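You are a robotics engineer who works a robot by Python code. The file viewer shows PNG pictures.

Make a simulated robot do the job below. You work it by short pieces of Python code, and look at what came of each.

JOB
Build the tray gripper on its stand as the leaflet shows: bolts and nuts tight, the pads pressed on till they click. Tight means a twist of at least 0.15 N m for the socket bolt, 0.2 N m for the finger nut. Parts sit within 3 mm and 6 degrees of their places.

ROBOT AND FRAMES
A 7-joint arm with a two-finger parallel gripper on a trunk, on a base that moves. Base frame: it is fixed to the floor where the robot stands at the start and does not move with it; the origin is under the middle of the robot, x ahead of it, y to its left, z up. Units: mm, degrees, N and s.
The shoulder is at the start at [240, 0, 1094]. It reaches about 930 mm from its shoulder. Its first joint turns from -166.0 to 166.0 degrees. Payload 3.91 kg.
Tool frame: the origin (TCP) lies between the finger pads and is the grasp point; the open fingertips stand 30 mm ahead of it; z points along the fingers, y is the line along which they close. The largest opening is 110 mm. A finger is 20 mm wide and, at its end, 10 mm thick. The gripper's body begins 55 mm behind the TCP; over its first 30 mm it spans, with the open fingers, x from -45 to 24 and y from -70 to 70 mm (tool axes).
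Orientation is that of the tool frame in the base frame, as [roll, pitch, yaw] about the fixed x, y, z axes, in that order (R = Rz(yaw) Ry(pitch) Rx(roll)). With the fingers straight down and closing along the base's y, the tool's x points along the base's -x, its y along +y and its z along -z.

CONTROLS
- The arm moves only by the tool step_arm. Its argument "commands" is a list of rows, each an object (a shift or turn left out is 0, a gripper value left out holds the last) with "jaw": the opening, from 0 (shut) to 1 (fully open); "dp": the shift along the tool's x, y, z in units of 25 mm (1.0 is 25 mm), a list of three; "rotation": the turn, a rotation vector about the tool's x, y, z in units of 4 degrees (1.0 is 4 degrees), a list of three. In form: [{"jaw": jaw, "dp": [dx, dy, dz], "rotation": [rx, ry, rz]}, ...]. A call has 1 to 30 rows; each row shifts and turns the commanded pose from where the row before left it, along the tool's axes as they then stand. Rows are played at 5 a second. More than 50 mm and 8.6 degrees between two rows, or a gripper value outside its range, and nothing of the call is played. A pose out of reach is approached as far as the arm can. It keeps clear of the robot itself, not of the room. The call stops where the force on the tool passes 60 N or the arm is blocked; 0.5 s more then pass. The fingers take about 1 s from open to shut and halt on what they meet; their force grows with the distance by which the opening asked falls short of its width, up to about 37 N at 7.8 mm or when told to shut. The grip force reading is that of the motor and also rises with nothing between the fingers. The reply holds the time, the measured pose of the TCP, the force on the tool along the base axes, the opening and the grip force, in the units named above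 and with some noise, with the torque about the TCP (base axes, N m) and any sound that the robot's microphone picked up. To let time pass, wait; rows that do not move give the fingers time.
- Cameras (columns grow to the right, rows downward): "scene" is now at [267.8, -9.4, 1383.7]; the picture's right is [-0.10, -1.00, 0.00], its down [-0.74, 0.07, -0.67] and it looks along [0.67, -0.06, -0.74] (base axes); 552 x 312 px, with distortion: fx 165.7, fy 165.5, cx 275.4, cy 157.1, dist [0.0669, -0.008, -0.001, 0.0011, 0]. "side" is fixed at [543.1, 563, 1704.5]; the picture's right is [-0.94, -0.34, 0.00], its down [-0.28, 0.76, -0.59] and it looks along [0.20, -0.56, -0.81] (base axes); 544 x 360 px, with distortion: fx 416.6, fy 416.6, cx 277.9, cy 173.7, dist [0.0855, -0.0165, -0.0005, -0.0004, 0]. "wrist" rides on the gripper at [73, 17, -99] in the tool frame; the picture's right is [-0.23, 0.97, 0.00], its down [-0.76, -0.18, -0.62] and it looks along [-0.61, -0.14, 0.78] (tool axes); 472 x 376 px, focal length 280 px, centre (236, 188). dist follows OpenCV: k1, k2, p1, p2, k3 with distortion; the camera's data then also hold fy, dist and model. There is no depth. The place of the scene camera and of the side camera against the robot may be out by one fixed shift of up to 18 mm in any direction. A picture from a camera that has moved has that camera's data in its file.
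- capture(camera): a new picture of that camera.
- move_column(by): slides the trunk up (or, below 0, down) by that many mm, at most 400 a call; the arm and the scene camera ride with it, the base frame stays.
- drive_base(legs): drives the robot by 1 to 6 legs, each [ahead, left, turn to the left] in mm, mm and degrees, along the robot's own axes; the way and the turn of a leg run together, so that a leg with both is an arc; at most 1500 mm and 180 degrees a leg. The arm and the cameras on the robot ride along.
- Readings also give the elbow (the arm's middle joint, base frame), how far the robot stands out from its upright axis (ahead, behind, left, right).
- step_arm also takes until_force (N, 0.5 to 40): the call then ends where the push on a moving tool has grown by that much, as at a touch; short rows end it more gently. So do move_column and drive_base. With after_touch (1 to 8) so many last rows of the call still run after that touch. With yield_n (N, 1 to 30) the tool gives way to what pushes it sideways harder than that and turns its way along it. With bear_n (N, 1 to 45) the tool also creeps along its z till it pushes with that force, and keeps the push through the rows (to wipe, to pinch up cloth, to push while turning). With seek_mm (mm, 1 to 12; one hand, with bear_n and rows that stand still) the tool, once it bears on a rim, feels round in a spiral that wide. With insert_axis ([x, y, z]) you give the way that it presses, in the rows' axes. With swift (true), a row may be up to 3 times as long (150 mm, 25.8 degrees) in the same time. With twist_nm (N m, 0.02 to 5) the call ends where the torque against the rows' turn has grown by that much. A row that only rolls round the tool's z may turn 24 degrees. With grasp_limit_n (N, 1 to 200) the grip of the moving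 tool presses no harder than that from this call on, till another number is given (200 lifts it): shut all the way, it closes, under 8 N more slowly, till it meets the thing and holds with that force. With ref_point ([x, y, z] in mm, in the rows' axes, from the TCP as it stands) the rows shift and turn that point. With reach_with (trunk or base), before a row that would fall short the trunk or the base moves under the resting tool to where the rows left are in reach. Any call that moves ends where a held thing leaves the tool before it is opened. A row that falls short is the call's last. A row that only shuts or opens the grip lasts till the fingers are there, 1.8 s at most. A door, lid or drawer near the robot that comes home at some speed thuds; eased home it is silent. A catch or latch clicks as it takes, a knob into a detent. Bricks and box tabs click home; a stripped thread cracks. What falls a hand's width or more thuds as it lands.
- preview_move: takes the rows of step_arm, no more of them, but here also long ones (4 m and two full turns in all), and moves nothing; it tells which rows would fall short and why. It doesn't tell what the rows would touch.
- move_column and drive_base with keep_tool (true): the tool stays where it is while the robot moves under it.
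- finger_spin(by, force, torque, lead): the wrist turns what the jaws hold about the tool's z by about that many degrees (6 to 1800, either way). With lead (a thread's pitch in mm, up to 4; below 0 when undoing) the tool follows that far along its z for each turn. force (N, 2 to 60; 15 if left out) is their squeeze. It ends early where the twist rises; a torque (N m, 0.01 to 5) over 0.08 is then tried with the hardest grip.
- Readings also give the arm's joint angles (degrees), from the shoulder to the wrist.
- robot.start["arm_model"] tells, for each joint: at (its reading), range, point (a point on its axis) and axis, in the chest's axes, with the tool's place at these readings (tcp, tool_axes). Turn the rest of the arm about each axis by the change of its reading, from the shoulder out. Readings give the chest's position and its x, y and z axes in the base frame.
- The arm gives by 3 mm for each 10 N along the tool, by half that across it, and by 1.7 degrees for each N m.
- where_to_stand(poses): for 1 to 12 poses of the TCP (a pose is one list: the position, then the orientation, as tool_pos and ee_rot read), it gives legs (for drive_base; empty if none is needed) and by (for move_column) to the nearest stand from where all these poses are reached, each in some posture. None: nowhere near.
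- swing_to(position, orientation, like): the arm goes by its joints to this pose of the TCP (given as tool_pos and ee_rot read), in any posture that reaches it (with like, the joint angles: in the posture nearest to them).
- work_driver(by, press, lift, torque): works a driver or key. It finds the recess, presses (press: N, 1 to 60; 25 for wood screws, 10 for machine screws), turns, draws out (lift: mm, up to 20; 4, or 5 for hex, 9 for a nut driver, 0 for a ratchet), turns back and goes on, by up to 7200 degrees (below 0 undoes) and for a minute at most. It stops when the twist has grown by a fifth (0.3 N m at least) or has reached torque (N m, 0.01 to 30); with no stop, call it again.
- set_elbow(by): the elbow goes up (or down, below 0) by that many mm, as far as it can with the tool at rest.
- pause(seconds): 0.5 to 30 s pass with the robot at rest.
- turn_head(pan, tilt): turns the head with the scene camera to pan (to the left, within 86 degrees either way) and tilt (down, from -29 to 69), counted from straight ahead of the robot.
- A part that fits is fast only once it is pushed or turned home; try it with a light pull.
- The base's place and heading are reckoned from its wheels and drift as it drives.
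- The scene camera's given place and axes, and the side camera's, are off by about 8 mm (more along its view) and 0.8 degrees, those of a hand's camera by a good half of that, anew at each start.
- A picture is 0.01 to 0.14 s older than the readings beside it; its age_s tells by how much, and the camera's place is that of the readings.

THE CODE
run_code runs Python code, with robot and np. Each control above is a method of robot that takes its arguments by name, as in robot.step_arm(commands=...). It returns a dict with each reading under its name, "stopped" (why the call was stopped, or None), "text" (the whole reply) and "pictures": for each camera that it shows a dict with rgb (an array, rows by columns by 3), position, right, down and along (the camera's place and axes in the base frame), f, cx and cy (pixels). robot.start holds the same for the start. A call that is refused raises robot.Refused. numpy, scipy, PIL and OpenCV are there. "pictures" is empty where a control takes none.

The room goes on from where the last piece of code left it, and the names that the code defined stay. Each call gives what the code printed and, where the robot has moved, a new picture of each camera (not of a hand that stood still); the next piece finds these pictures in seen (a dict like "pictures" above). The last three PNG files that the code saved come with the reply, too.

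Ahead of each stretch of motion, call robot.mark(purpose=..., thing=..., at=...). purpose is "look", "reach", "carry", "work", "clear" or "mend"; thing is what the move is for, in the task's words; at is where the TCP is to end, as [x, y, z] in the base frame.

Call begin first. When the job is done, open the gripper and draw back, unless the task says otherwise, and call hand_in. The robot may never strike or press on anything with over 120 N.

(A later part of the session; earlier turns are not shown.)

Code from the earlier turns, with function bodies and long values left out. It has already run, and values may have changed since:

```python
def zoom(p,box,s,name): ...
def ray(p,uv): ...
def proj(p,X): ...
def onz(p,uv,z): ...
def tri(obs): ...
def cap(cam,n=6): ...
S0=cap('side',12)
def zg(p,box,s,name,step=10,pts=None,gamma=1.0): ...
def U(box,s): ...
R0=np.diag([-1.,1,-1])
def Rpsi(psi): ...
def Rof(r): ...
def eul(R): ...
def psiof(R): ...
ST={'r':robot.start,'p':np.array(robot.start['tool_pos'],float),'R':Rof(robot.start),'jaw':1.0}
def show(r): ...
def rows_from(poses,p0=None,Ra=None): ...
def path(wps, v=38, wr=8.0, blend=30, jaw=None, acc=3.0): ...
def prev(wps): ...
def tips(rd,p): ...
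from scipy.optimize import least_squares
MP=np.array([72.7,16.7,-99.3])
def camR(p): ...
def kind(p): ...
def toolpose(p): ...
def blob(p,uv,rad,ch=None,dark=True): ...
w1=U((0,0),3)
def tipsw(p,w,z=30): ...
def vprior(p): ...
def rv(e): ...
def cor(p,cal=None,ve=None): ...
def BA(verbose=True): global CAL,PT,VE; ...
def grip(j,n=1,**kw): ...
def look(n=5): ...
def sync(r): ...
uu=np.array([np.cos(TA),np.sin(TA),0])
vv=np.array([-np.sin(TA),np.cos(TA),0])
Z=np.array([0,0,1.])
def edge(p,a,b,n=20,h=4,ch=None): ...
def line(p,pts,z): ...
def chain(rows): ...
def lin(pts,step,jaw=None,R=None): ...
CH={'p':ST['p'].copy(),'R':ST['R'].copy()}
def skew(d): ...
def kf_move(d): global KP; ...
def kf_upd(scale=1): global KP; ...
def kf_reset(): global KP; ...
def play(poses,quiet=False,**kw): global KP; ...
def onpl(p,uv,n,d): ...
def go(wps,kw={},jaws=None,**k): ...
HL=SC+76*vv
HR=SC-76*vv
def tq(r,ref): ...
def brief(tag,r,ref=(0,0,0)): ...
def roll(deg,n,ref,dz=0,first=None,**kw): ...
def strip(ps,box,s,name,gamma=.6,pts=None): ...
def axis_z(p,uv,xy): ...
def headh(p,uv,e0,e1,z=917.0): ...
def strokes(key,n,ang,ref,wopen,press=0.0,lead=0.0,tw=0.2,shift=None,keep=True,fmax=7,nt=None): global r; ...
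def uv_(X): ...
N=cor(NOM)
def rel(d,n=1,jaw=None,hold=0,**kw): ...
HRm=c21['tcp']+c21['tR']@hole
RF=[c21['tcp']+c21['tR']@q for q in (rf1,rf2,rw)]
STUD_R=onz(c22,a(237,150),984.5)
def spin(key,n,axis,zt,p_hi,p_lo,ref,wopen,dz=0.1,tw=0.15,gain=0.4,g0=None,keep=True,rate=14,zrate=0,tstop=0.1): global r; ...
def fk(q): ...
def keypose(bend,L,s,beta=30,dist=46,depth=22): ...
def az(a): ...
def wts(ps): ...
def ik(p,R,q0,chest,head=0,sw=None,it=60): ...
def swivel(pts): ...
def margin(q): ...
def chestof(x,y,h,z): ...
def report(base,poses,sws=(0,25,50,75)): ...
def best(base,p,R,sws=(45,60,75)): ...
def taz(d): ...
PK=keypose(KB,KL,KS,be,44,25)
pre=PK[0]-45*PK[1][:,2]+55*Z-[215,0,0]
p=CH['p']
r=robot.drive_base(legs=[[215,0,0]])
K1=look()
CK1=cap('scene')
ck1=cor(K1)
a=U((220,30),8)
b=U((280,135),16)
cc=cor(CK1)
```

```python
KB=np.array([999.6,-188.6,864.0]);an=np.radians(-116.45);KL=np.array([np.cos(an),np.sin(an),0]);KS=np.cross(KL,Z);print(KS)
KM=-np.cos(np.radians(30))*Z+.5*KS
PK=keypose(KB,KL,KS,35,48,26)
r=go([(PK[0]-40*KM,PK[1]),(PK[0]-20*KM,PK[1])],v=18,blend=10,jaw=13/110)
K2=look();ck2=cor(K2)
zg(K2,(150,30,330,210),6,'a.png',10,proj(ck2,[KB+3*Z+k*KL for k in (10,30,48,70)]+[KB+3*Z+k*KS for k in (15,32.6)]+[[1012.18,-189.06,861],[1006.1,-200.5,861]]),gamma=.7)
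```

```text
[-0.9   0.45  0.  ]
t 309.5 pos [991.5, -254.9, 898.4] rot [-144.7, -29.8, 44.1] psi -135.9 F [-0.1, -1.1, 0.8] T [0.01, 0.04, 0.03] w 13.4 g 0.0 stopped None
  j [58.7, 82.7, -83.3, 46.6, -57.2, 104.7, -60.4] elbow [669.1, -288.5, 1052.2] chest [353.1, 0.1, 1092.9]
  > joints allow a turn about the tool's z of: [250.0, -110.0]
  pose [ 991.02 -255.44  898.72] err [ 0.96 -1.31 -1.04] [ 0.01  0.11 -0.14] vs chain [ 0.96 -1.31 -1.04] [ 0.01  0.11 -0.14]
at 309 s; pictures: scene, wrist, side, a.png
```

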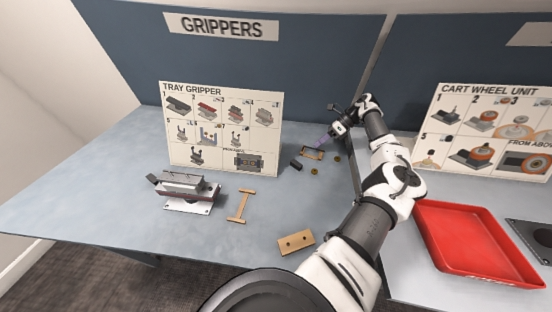

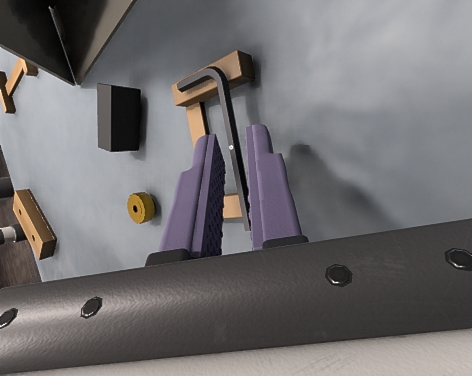

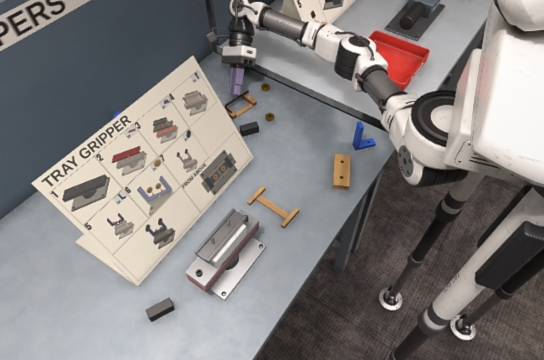

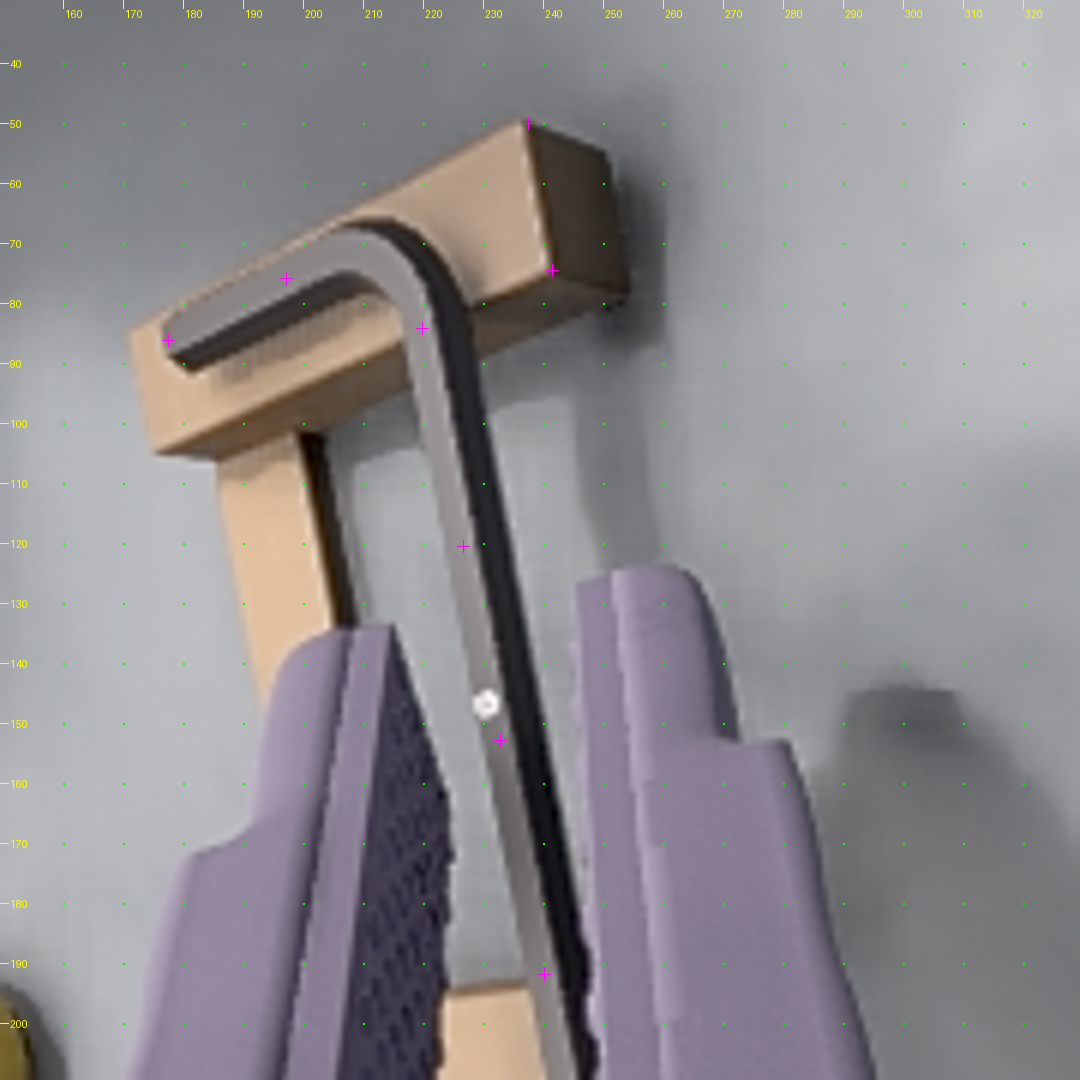

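```python
a=U((220,30),8);b=U((150,30),6)
dot,_=tri([(ck1,a(494,636)),(ck2,b(486,703))]);print(dot,_,tri([(ck1,a(646,238)),(ck2,b(631,292))]))
dot=onz(ck2,b(486,703),867);print(dot,(dot-KB)@KL,(dot-KB)@KS)
KB=KB+KS*((dot-KB)@KS);PK=keypose(KB,KL,KS,35,48,26)
sync(r);print(ST['R'].T@(PK[0]-ST['p']))
r=play(lin([PK[0]-14*KM,PK[0]-5*KM],3.0,R=PK[1])+[(PK[0]-k*KM,PK[1],None) for k in (4,3,2,1,0)],until_force=3)
K3=look();ck3=cor(K3)
zg(K3,(150,50,330,230),6,'a.png',10,proj(ck3,[KB+3*Z+k*KL for k in (10,30,70)]+[KB+3*Z+k*KS for k in (15,32.6)]+[dot]),gamma=.7)
print(ck3['tR'].T@(KB+48*KL-ck3['tcp']))
```

```text
[ 980.16 -228.72  868.68] [0.1, 0.1] (array([1006.85, -201.72,  850.23]), [0.0, 0.0])
[ 979.09 -227.9   867.  ] 44.32145086777548 0.8539213087132224
[-11.02  -2.47  17.01]
t 312.6 pos [980.5, -247.5, 885.2] rot [-144.7, -29.9, 44.0] psi -136.0 F [0.2, -0.5, 1.2] T [0.03, -0.03, -0.01] w 13.4 g 0.1 stopped stopped in row 11: the force on the tool changed by as much as was asked; the commanded pose now lies on the row's line, as far along as the tool got
  j [61.4, 81.0, -83.8, 52.0, -57.7, 102.5, -58.9] elbow [655.7, -295.0, 1040.6] chest [353.0, 0.1, 1092.9]
  > joints allow a turn about the tool's z of: [250.0, -110.0]
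  > stopped in row 11: the force on the tool changed by as much as was asked; the commanded pose now lies on the row's line, as far along as the tool got
  pose [ 981.55 -247.44  884.35] err [1.21 1.85 1.9 ] [ 0.08 -0.   -0.18] vs chain [1.67 1.24 1.41] [ 0.11  0.07 -0.25]
[-2.89  0.72 26.19]
at 313 s; pictures: scene, wrist, side, a.png
```

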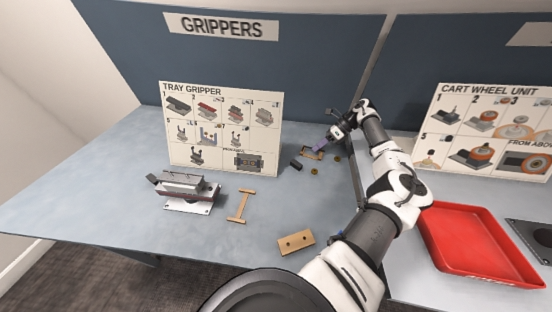

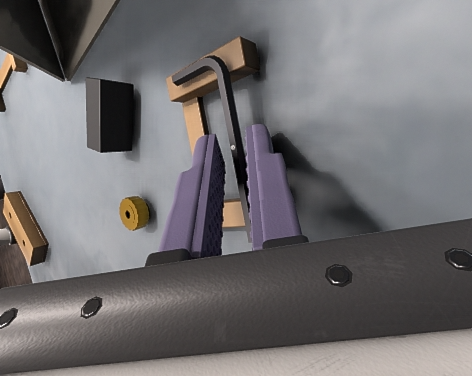

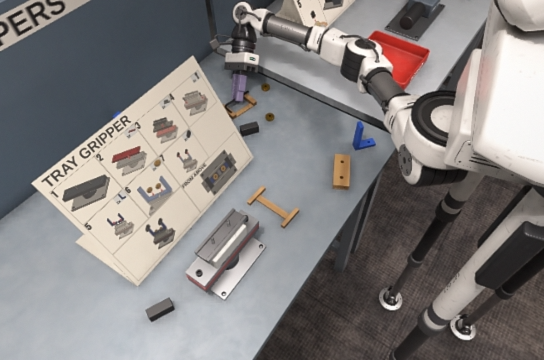

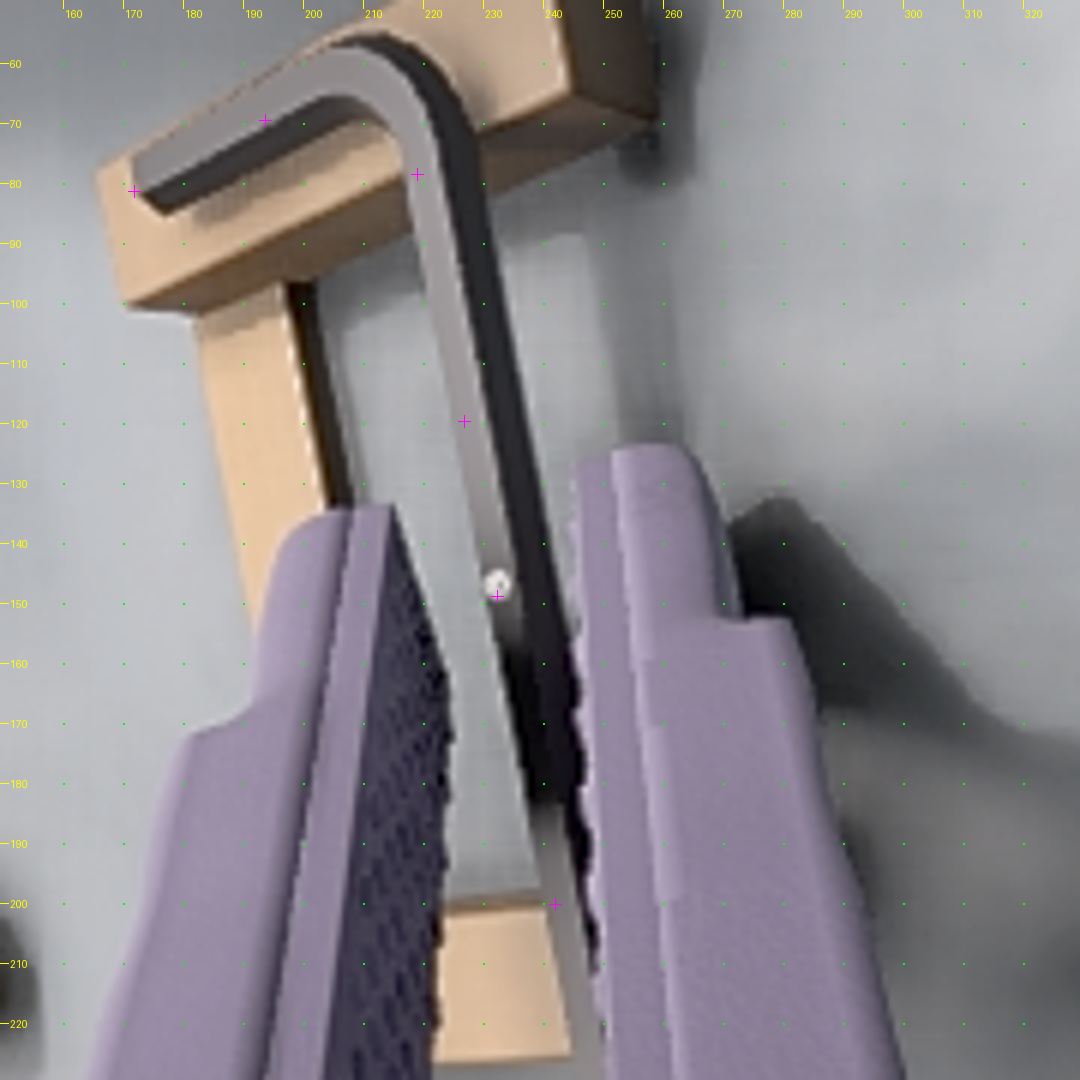

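```python
r=grip(0)
K4=look();ck4=cor(K4);KEY_PICK=(ST['p'].copy(),ST['R'].copy());SK4=cap('side');CK4=cap('scene')
zg(K4,(150,40,330,220),6,'a.png',10,gamma=.7)
dot=tri([(ck1,a(494,636)),(ck2,b(486,703)),(ck3,U((150,50),6)(497,583))]);print(dot)
# plan the bolts
def usepose(H,a,zb): return keypose(np.array([H[0],H[1],zb]),az(a),-Z,35,45.5,27)
for b_ in [(-100,650,0),(-67,530,30),(-60,560,20),(-40,620,10),(-80,580,10),(20,442,60),(-20,480,45)]:
  for zc in (1094,1150):
    bb=(*b_,zc);print(bb,np.round([best(bb,*usepose(HL,a_,955)) for a_ in (198,180,160)]).tolist(),np.round([best(bb,*usepose(HR,a_,955)) for a_ in (198,160,258,220)]).tolist())
for b_ in [(215,0,0),(150,100,0),(100,200,10),(50,300,20),(0,400,25)]:
    bb=(*b_,1094);print(bb,np.round([best(bb,*usepose(HR,a_,955),sws=(50,70,90)) for a_ in (318,280,258,220)]).tolist())
```

```text
t 313.4 pos [980.5, -247.5, 885.1] rot [-144.7, -29.8, 44.0] psi -136.0 F [0.4, 0.2, 0.2] T [0.01, 0.04, 0.05] w 5.3 g 37.3 stopped None
  j [61.5, 81.0, -83.8, 52.0, -57.7, 102.5, -58.8] elbow [655.7, -295.0, 1040.6] chest [353.1, -0.0, 1092.9]
  > mean force: [0.17, -0.12, 0.04]
  > joints allow a turn about the tool's z of: [250.0, -110.0]
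(array([ 979.87, -228.02,  867.75]), [0.4, 0.4, 0.7])
(-100, 650, 0, 1094) [[6.0, 15.0, 11.0], [8.0, 17.0, 16.0], [14.0, 19.0, 13.0]] [[8.0, 15.0, 12.0], [15.0, 22.0, 19.0], [10.0, 15.0, 20.0], [-11.0, 14.0, 25.0]]
(-100, 650, 0, 1150) [[11.0, 11.0, 6.0], [14.0, 22.0, 13.0], [13.0, 21.0, 15.0]] [[10.0, 8.0, 5.0], [13.0, 26.0, 16.0], [7.0, 10.0, 14.0], [-24.0, -3.0, 13.0]]
(-67, 530, 30, 1094) [[6.0, 15.0, 11.0], [8.0, 17.0, 16.0], [14.0, 19.0, 13.0]] [[8.0, 15.0, 12.0], [15.0, 21.0, 19.0], [8.0, 15.0, 20.0], [-11.0, 13.0, 25.0]]
(-67, 530, 30, 1150) [[11.0, 11.0, 6.0], [14.0, 22.0, 13.0], [13.0, 20.0, 15.0]] [[10.0, 8.0, 5.0], [13.0, 26.0, 16.0], [9.0, 10.0, 15.0], [-24.0, -3.0, 13.0]]
(-60, 560, 20, 1094) [[4.0, 14.0, 11.0], [6.0, 16.0, 16.0], [12.0, 16.0, 9.0]] [[7.0, 13.0, 11.0], [12.0, 20.0, 19.0], [10.0, 13.0, 21.0], [-15.0, 8.0, 22.0]]
(-60, 560, 20, 1150) [[10.0, 10.0, 5.0], [12.0, 21.0, 12.0], [14.0, 18.0, 11.0]] [[7.0, 6.0, 4.0], [14.0, 25.0, 16.0], [12.0, 8.0, 15.0], [-26.0, -7.0, 9.0]]
(-40, 620, 10, 1094) [[3.0, 14.0, 10.0], [5.0, 15.0, 15.0], [9.0, 16.0, 8.0]] [[6.0, 12.0, 10.0], [10.0, 19.0, 18.0], [5.0, 12.0, 19.0], [-24.0, 7.0, 24.0]]
(-40, 620, 10, 1150) [[9.0, 8.0, 3.0], [10.0, 20.0, 11.0], [15.0, 17.0, 11.0]] [[4.0, 4.0, 3.0], [14.0, 23.0, 15.0], [11.0, 7.0, 14.0], [-34.0, -10.0, 11.0]]
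(-80, 580, 10, 1094) [[4.0, 14.0, 11.0], [7.0, 16.0, 17.0], [12.0, 15.0, 8.0]] [[6.0, 14.0, 11.0], [12.0, 20.0, 20.0], [4.0, 13.0, 23.0], [-11.0, 8.0, 18.0]]
(-80, 580, 10, 1150) [[10.0, 11.0, 5.0], [12.0, 21.0, 13.0], [14.0, 17.0, 11.0]] [[8.0, 7.0, 4.0], [14.0, 25.0, 17.0], [12.0, 8.0, 17.0], [-22.0, -6.0, 7.0]]
(20, 442, 60, 1094) [[6.0, 15.0, 11.0], [8.0, 17.0, 16.0], [14.0, 19.0, 13.0]] [[8.0, 15.0, 12.0], [15.0, 21.0, 19.0], [8.0, 15.0, 20.0], [-11.0, 13.0, 18.0]]
(20, 442, 60, 1150) [[11.0, 11.0, 6.0], [14.0, 22.0, 13.0], [13.0, 20.0, 15.0]] [[10.0, 8.0, 5.0], [13.0, 26.0, 16.0], [9.0, 10.0, 15.0], [-24.0, -3.0, 13.0]]
(-20, 480, 45, 1094) [[5.0, 15.0, 11.0], [8.0, 17.0, 16.0], [13.0, 18.0, 12.0]] [[8.0, 14.0, 12.0], [14.0, 21.0, 19.0], [8.0, 14.0, 20.0], [-13.0, 12.0, 24.0]]
(-20, 480, 45, 1150) [[11.0, 11.0, 5.0], [13.0, 21.0, 12.0], [13.0, 20.0, 14.0]] [[9.0, 7.0, 5.0], [13.0, 26.0, 16.0], [10.0, -7.0, 15.0], [-25.0, -4.0, 12.0]]
(215, 0, 0, 1094) [[0.0, 5.0, 5.0], [-32.0, -19.0, -19.0], [-23.0, -23.0, -23.0], [-3.0, -18.0, -36.0]]
(150, 100, 0, 1094) [[3.0, 9.0, 23.0], [-58.0, -10.0, -5.0], [-22.0, -17.0, -17.0], [-10.0, -10.0, -21.0]]
(100, 200, 10, 1094) [[-1.0, 3.0, 20.0], [2.0, -33.0, 17.0], [-44.0, -8.0, 1.0], [-9.0, -9.0, -9.0]]
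(50, 300, 20, 1094) [[-5.0, -1.0, 8.0], [8.0, 14.0, 37.0], [-104.0, 20.0, 27.0], [-4.0, 0.0, 2.0]]
(0, 400, 25, 1094) [[-99.0, -99.0, -99.0], [-3.0, 11.0, 24.0], [10.0, 23.0, 37.0], [-6.0, 4.0, 9.0]]
at 313 s; pictures: scene, wrist, side, a.png
```

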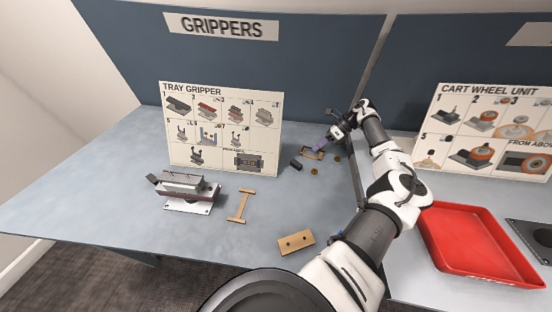

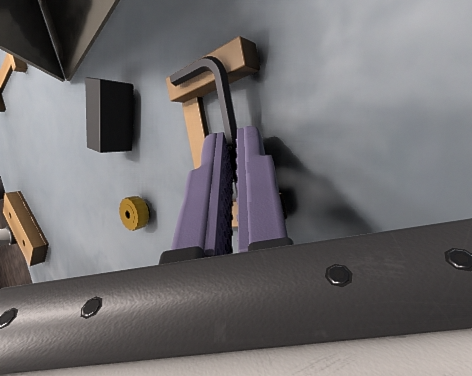

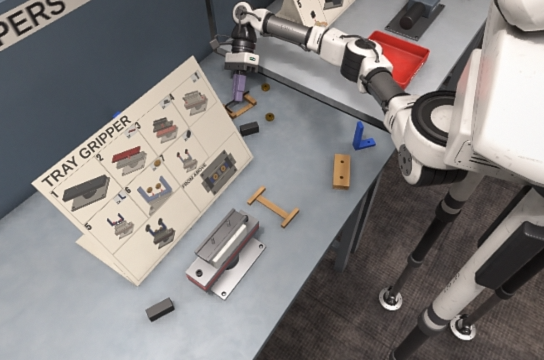

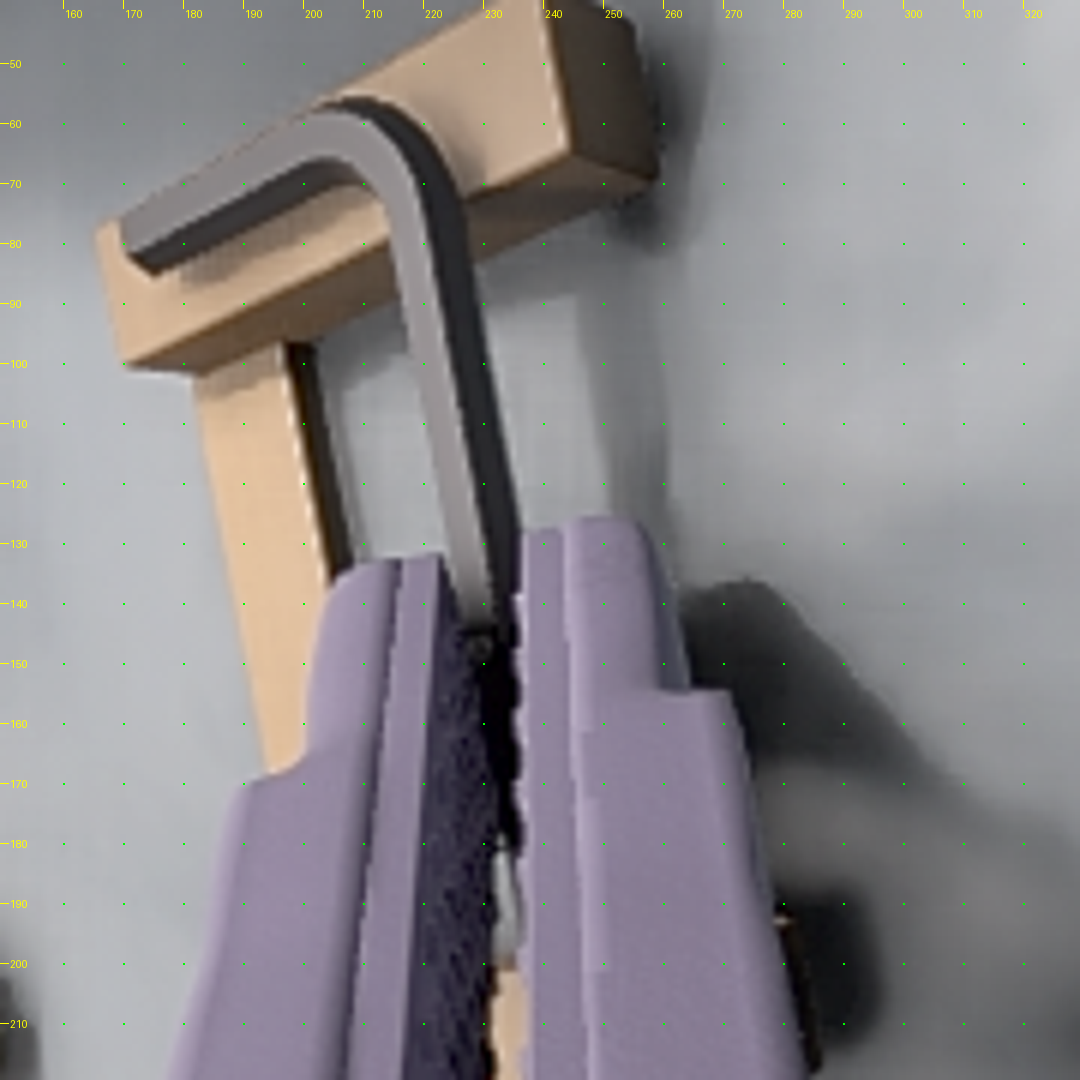

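```python
b=U((150,40),6)
# key in the tool frame
Rk=ck4['tR'];kL=Rk.T@KL;kS=Rk.T@KS;kN=np.cross(kL,kS);print(kL,kS,kN)
d0=kN@(Rk.T@(np.array([979.9,-228,867.3])-ck4['tcp']))
tipT=onpl(N,b(121,239),kN,d0);lp=onpl(N,b(437,400),kN,d0);lp2=onpl(N,b(470,590),kN,d0);print(tipT,lp,lp2,(lp+3*kN)[1])
kTip=tipT+3*kN;kB=kTip-kS*((tipT-lp)@kS);print(kTip,kB,(tipT-lp)@kS)
def Ruse(a):
    L=az(a);s=-Z;return np.stack([L,s,np.cross(L,s)],1)@np.stack([kL,kS,kN],1).T
def use(tip,a): R=Ruse(a);return np.array(tip)-R@kTip,R
def track(poses,base,q0,sw=None):
    ch=chestof(*base);q=np.array(q0,float);out=[]
    for pp in poses:
        q,e,pts=ik(pp[0],pp[1],q,ch,base[2],sw);out.append((q.copy(),e,pts))
    return out
p=ST['p'];P1=(985*uu-10*vv+1040*Z,Ruse(258))
wp=[(p+30*Z-5*KM,ST['R']),P1];ps=path(wp,v=30,wr=7,blend=20)
for (q,e,pts),pp in list(zip(track(ps,(214,0,0,1093),r['joint angles']),ps))[::3]: print(q.round(),round(e),uv_(pts[5]).round(),uv_(pp[0]+pp[1]@MP).round(),uv_(pp[0]+pp[1]@kB).round(),swivel(pts)[0].round())
prev(wp)
print(uv_(use(HRm+15*Z,258)[0]))
def prevat(wps,base):
    x,y,h=ST['r']['robot x, y, heading'];H=rv([0,0,h-base[2]]);o=np.array([x,y,0]);o2=np.array([base[0],base[1],0])
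    return [(H@(np.array(w_[0])-o2)+o,H@w_[1]) for w_ in wps]
prev(wp+prevat([use(HRm+15*Z,258),use(HRm+5*Z,240),use(HRm+5*Z,215),use(HRm+80*Z-60*uu,205)],(-60,380,0))+prevat([use(HL+932*Z,198),use(HL+921*Z,175),use(HL+921*Z,150)],(-100,650,0)))
wts([(np.array([-900,700,1000.]),R0)]);wts([(np.array([-200,1400,1000.]),R0)])
```

```text
[-0.82  0.   -0.57] [-0.29 -0.87  0.41] [-0.5   0.5   0.71]
[ 29.55 -30.17  65.92] [18.89 -1.82 38.43] [ 6.15 -2.05 29.67] -0.31989701356950384
[ 28.06 -28.67  68.05] [37.53 -0.39 54.71] 32.67467651288258
[ 61.  82. -83.  52. -57. 103. -58.] 0 [1070. -128. 1039.] [1088.   -9.  992.] [1014.   68.  874.] 100.0
[ 68.  84. -81.  65. -60.  95. -57.] 0 [1038. -124. 1093.] [1065.   -7. 1046.] [1016.   64.  912.] 101.0
[ 78.  84. -78.  83. -68.  82. -59.] 0 [ 976. -115. 1128.] [1019.   -2. 1084.] [1018.   60.  937.] 103.0
[ 86.  83. -76.  98. -77.  69. -61.] 0 [ 915. -107. 1144.] [ 971.    4. 1108.] [1019.   55.  965.] 105.0
[ 93.  79. -75. 109. -89.  57. -64.] 0 [ 860. -100. 1141.] [ 926.    9. 1118.] [1019.   51.  996.] 108.0
[  98.   75.  -75.  117. -100.   46.  -68.] 0 [ 822.  -95. 1126.] [ 893.   12. 1117.] [1018.   47. 1025.] 111.0
every row is in reach
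[683.54 290.18 976.93]
every row is in reach
legs: [[-900.0, 375.0, 0.0]]
by: 0.0
legs: [[-450.0, 750.0, 0.0], [0.0, 0.0, 30.0]]
by: 0.0
at 313 s; pictures: scene, wrist, side
```

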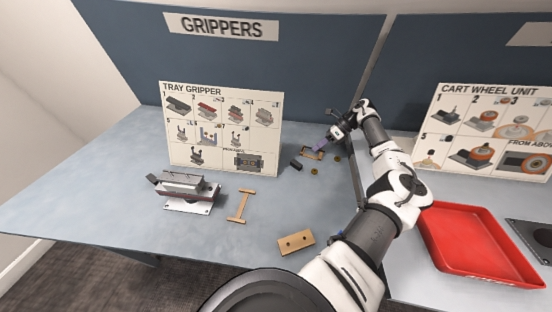

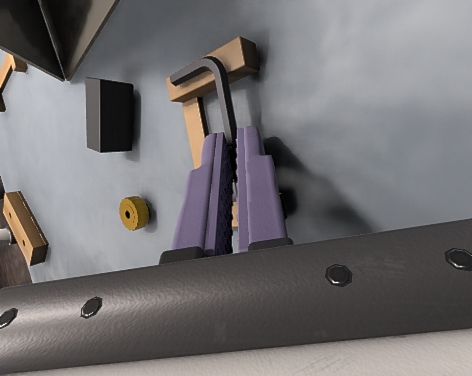

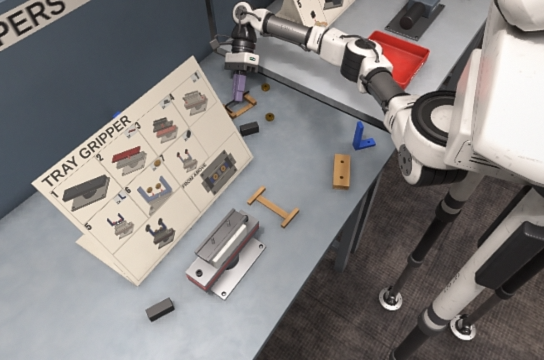

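```python
robot.mark(purpose='carry',thing='hex key',at=use(HRm+4*Z,258)[0].tolist())
kf_reset();p=CH['p'];P1=(965*uu-20*vv+1025*Z,Ruse(258))
r=go([(p+30*Z-5*KM,CH['R']),P1],v=26,wr=7,blend=18)
K5=look()
d=np.abs(K5['rgb'][55:130,165:235].astype(int)-K4['rgb'][55:130,165:235]).mean()
if not r['stopped'] and r['width']>4:
    r=robot.drive_base(legs=[[-275,380,0]]);sync(r);show(r);print(r['robot x, y, heading'],uv_(ST['p']));kf_reset()
K6=look();SK6=cap('side');CK6=cap('scene');ck6=cor(K6)
HRh=np.array([779.9,158.3,924.5]);HLh=np.array([817.6,304.7,924.5])
zg(K6,None,3,'a.png',20,np.r_[proj(ck6,RF+[HRh,STUD_R,PT['stand_footR'],PT['lf1'],PT['lf2'],PT['leaf_BR']]),proj(N,[tipT,lp,lp2])])
```

```text
t 317.2 pos [926.6, -259.0, 1023.9] rot [114.9, -17.1, 95.3] psi -84.7 F [0.2, 0.7, 0.4] T [-0.01, -0.01, 0.0] w 5.3 g 37.2 stopped None
  j [103.1, 69.6, -75.2, 120.2, -100.5, 46.2, -72.1] elbow [410.6, -337.6, 976.5] chest [353.1, -0.0, 1092.9]
  > joints allow a turn about the tool's z of: [250.0, -100.0]
  pose [ 927.6  -258.91 1024.18] err [-2.11  0.45 -0.82] [ 0.3  -0.29  0.23] vs chain [-2.11  0.45 -0.82] [ 0.3  -0.29  0.23]
t 320.7 pos [655.5, 125.4, 1025.5] rot [115.1, -16.7, 95.3] psi -84.7 F [-1.4, 0.9, -0.5] T [-0.02, -0.02, 0.03] w 5.3 g 37.1 stopped None
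  j [103.1, 69.8, -75.2, 120.2, -100.6, 46.4, -72.2] elbow [136.1, 46.1, 976.7] chest [79.5, 383.2, 1092.6]
[-59.1, 389.1, 0.5] [ 603.48  285.15 1025.58]
at 321 s; pictures: scene, wrist, side, a.png
```

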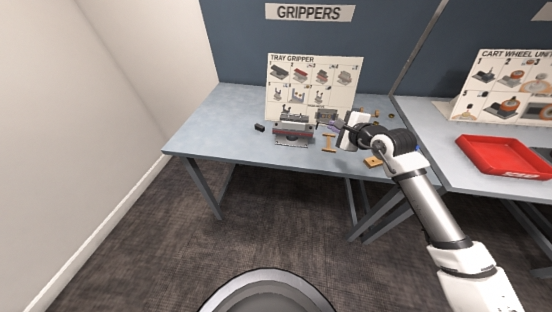

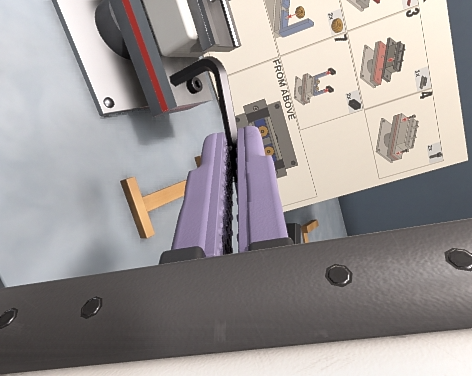

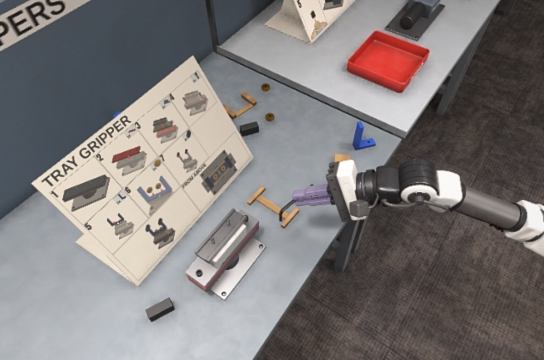

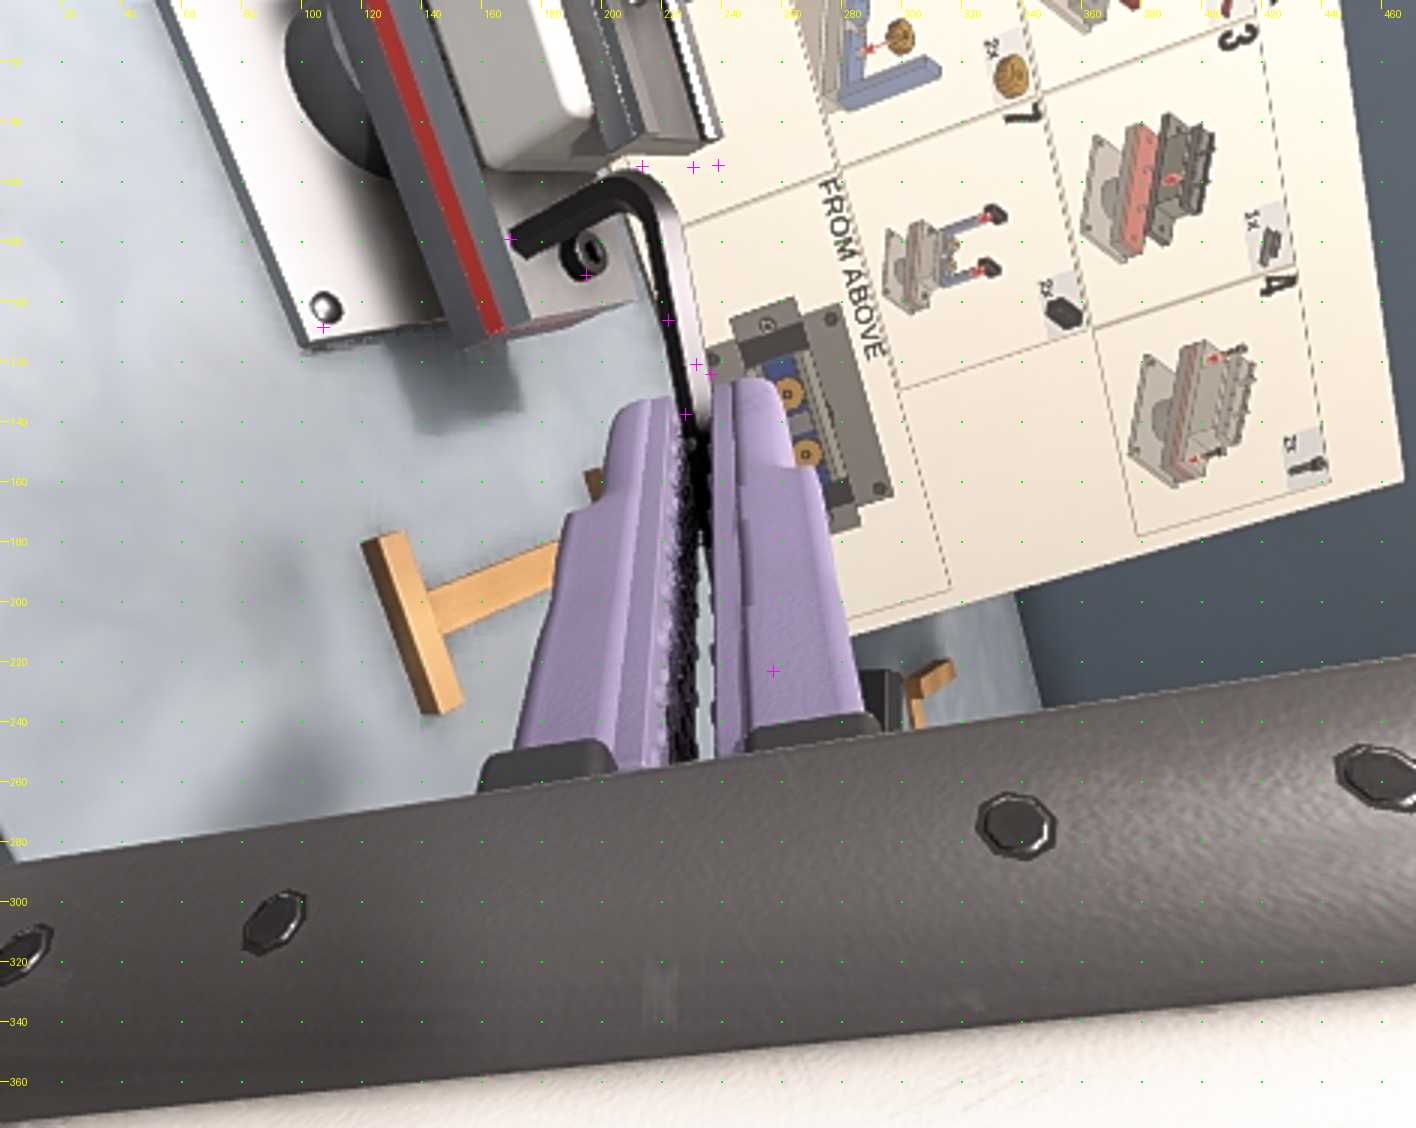

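```python
def pnp(p,obs,sp=8,sr=(.25,.25,.8),T=None,verbose=True):
    c=cor(p);t0_,R0_=c['tcp'],c['tR']
    if T is not None: t0_,R0_=T[0]@t0_+T[1],T[0]@R0_
    X=np.array([o[0] for o in obs],float);uv=np.array([o[1] for o in obs],float);sg=np.array([o[2] if len(o)>2 else .7 for o in obs])[:,None]
    def res(x):
        R=rv(x[3:])@R0_;return np.r_[((proj(N,(X-t0_-x[:3])@R)-uv)/sg).ravel(),x[:3]/[sp,sp,1.2],x[3:]/sr]
    s=least_squares(res,np.zeros(6),loss='soft_l1',f_scale=2);x=s.x;t=t0_+x[:3];R=rv(x[3:])@R0_
    if verbose: print('pnp',x,'res',(s.fun[:2*len(obs)].reshape(-1,2)*sg).round(1).tolist())
    D=R@c['tR'].T
    return t,R,(D,t-D@c['tcp'])
def mcam(p,t,R):
    q=dict(N);q['rgb']=p['rgb'];q['position']=t+R@N['position']
    for k in ('right','down','along'): q[k]=R@N[k]
    q['tcp']=t;q['tR']=R;return q
def toread(pose,T): return T[0].T@(np.array(pose[0])-T[1]),T[0].T@pose[1]
zg(K6,(90,30,270,130),8,'a.png',10,gamma=.8)
FR=[HRh-8*Z-14.2*vv+k*25*uu for k in (-1,1)]
obs=[(FR[0],w1(530,321)),(FR[1],w1(640,301)),(HRh,w1(590,254)),(PT['stand_footR'],w1(326,308),1.2),(PT['lf2'],w1(712,360)),(PT['lf3'],w1(731,317)),(RF[2],w1(722,136)),(989*uu+160*vv+1115.7*Z,w1(1405,480),3)]
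t6,R6,T6=pnp(K6,obs)
print(eul(R6),eul(Ruse(258)),uv_(t6))
zg(SK6,(265,175,335,235),14,'b.png',5,proj(cor(SK6),[t6+R6@kTip,t6+R6@kB,t6+R6@(kB+25*kL)]))
zg(K6,(280,50,380,120),12,'c.png',10)
```

```text
pnp [-4.11 -4.28 -1.57  0.03  0.05 -0.3 ] res [[0.2, -0.5], [-1.0, -0.5], [0.0, -0.1], [0.4, -0.3], [0.5, -0.4], [-0.4, 0.2], [-0.1, 2.0], [2.9, -0.0]]
[115.17560184502432, -16.819121535796338, 94.95240978415546] [115.25813889735548, -16.84919653304708, 94.8570899419449] [ 600.57  279.98 1024.01]
at 321 s; pictures: a.png, b.png, c.png
```

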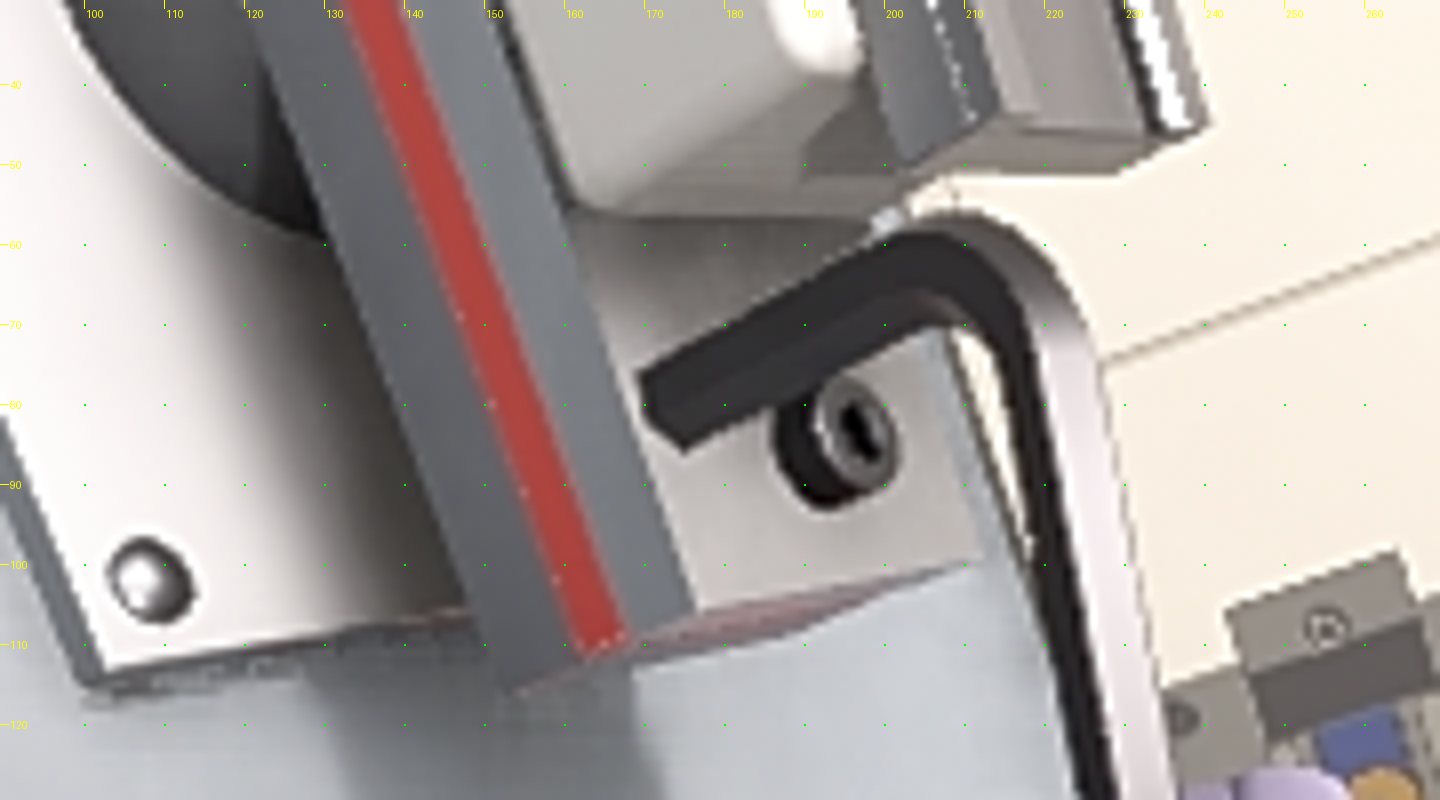

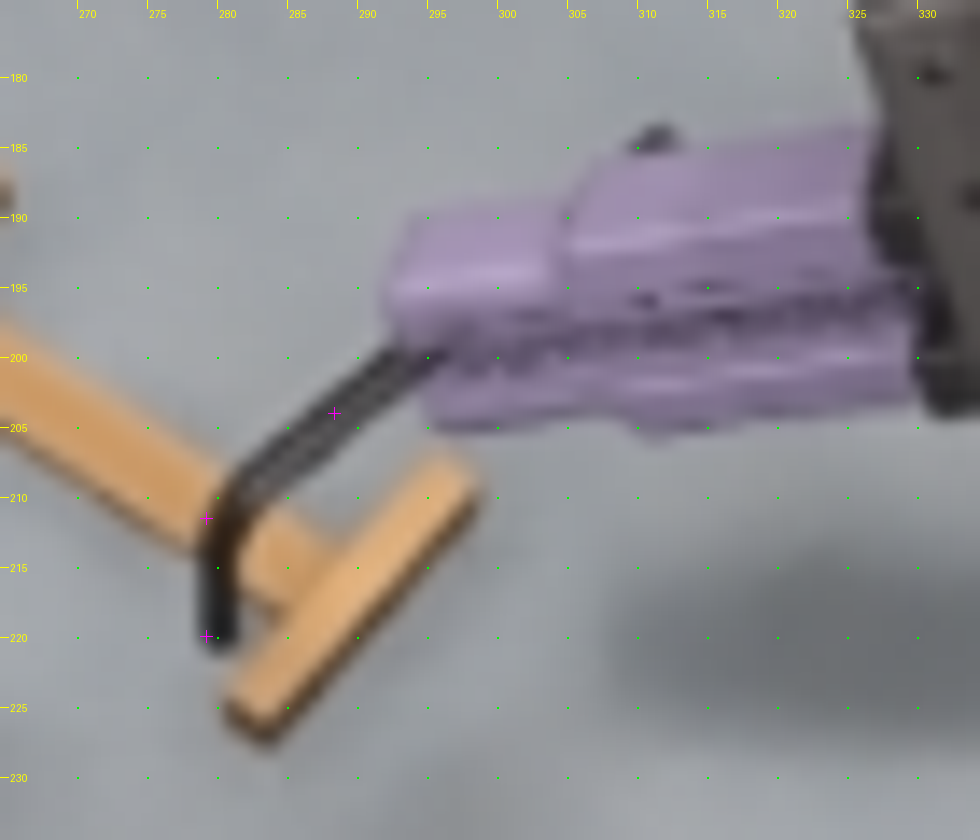

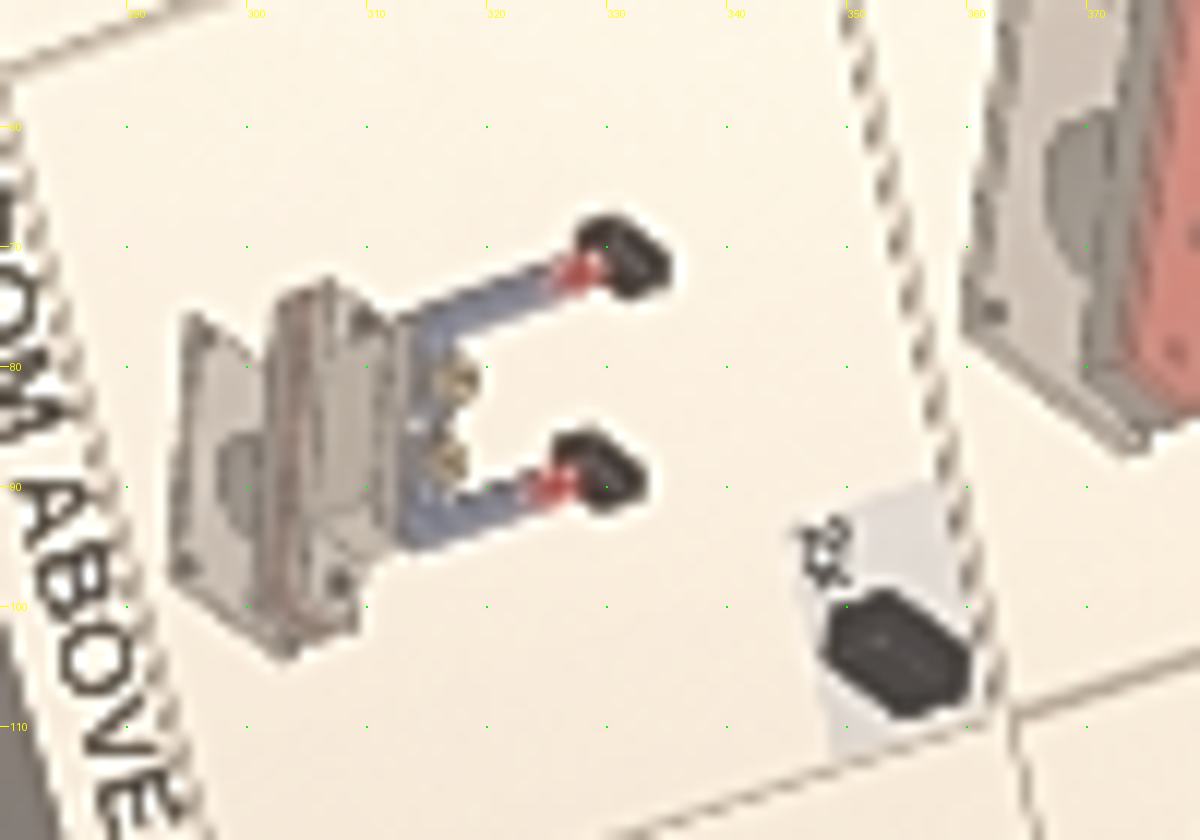

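```python
r=go([toread(use(HRh+22*Z-4*vv-6*uu,258),T6),toread(use(HRh+6*Z,258),T6)],v=18,blend=12,acc=4)
K7=look(8);SK7=cap('side');c7=cor(K7);t7,R7=T6[0]@c7['tcp']+T6[1],T6[0]@c7['tR'];m7=mcam(K7,t7,R7)
zg(K7,(110,30,250,130),10,'a.png',10,proj(m7,FR+[HRh,t7+R7@kTip]),gamma=.7)
zg(K7,None,3,'b.png',20,proj(m7,[PT['stand_footR'],PT['lf2'],PT['lf3']]))
zg(SK7,(220,185,290,245),14,'c.png',5,proj(cor(SK7),[t7+R7@kTip,t7+R7@kB,t7+R7@(kB+25*kL),HRh]))
```

```text
t 322.8 pos [739.2, 117.4, 975.2] rot [115.1, -16.7, 95.4] psi -84.6 F [-0.4, 0.7, -0.3] T [0.01, 0.01, 0.04] w 5.3 g 37.0 stopped None
  j [91.3, 68.1, -78.0, 106.0, -104.3, 40.8, -76.2] elbow [208.9, 48.7, 968.6] chest [79.5, 385.1, 1093.3]
  > joints allow a turn about the tool's z of: [260.0, -100.0]
  pose [739.15 117.42 975.1 ] err [ 0.56  1.24 -1.52] [-0.07 -0.1   0.1 ] vs chain [ 0.56  1.24 -1.52] [-0.07 -0.1   0.1 ]
at 323 s; pictures: scene, wrist, side, a.png, b.png, c.png
```

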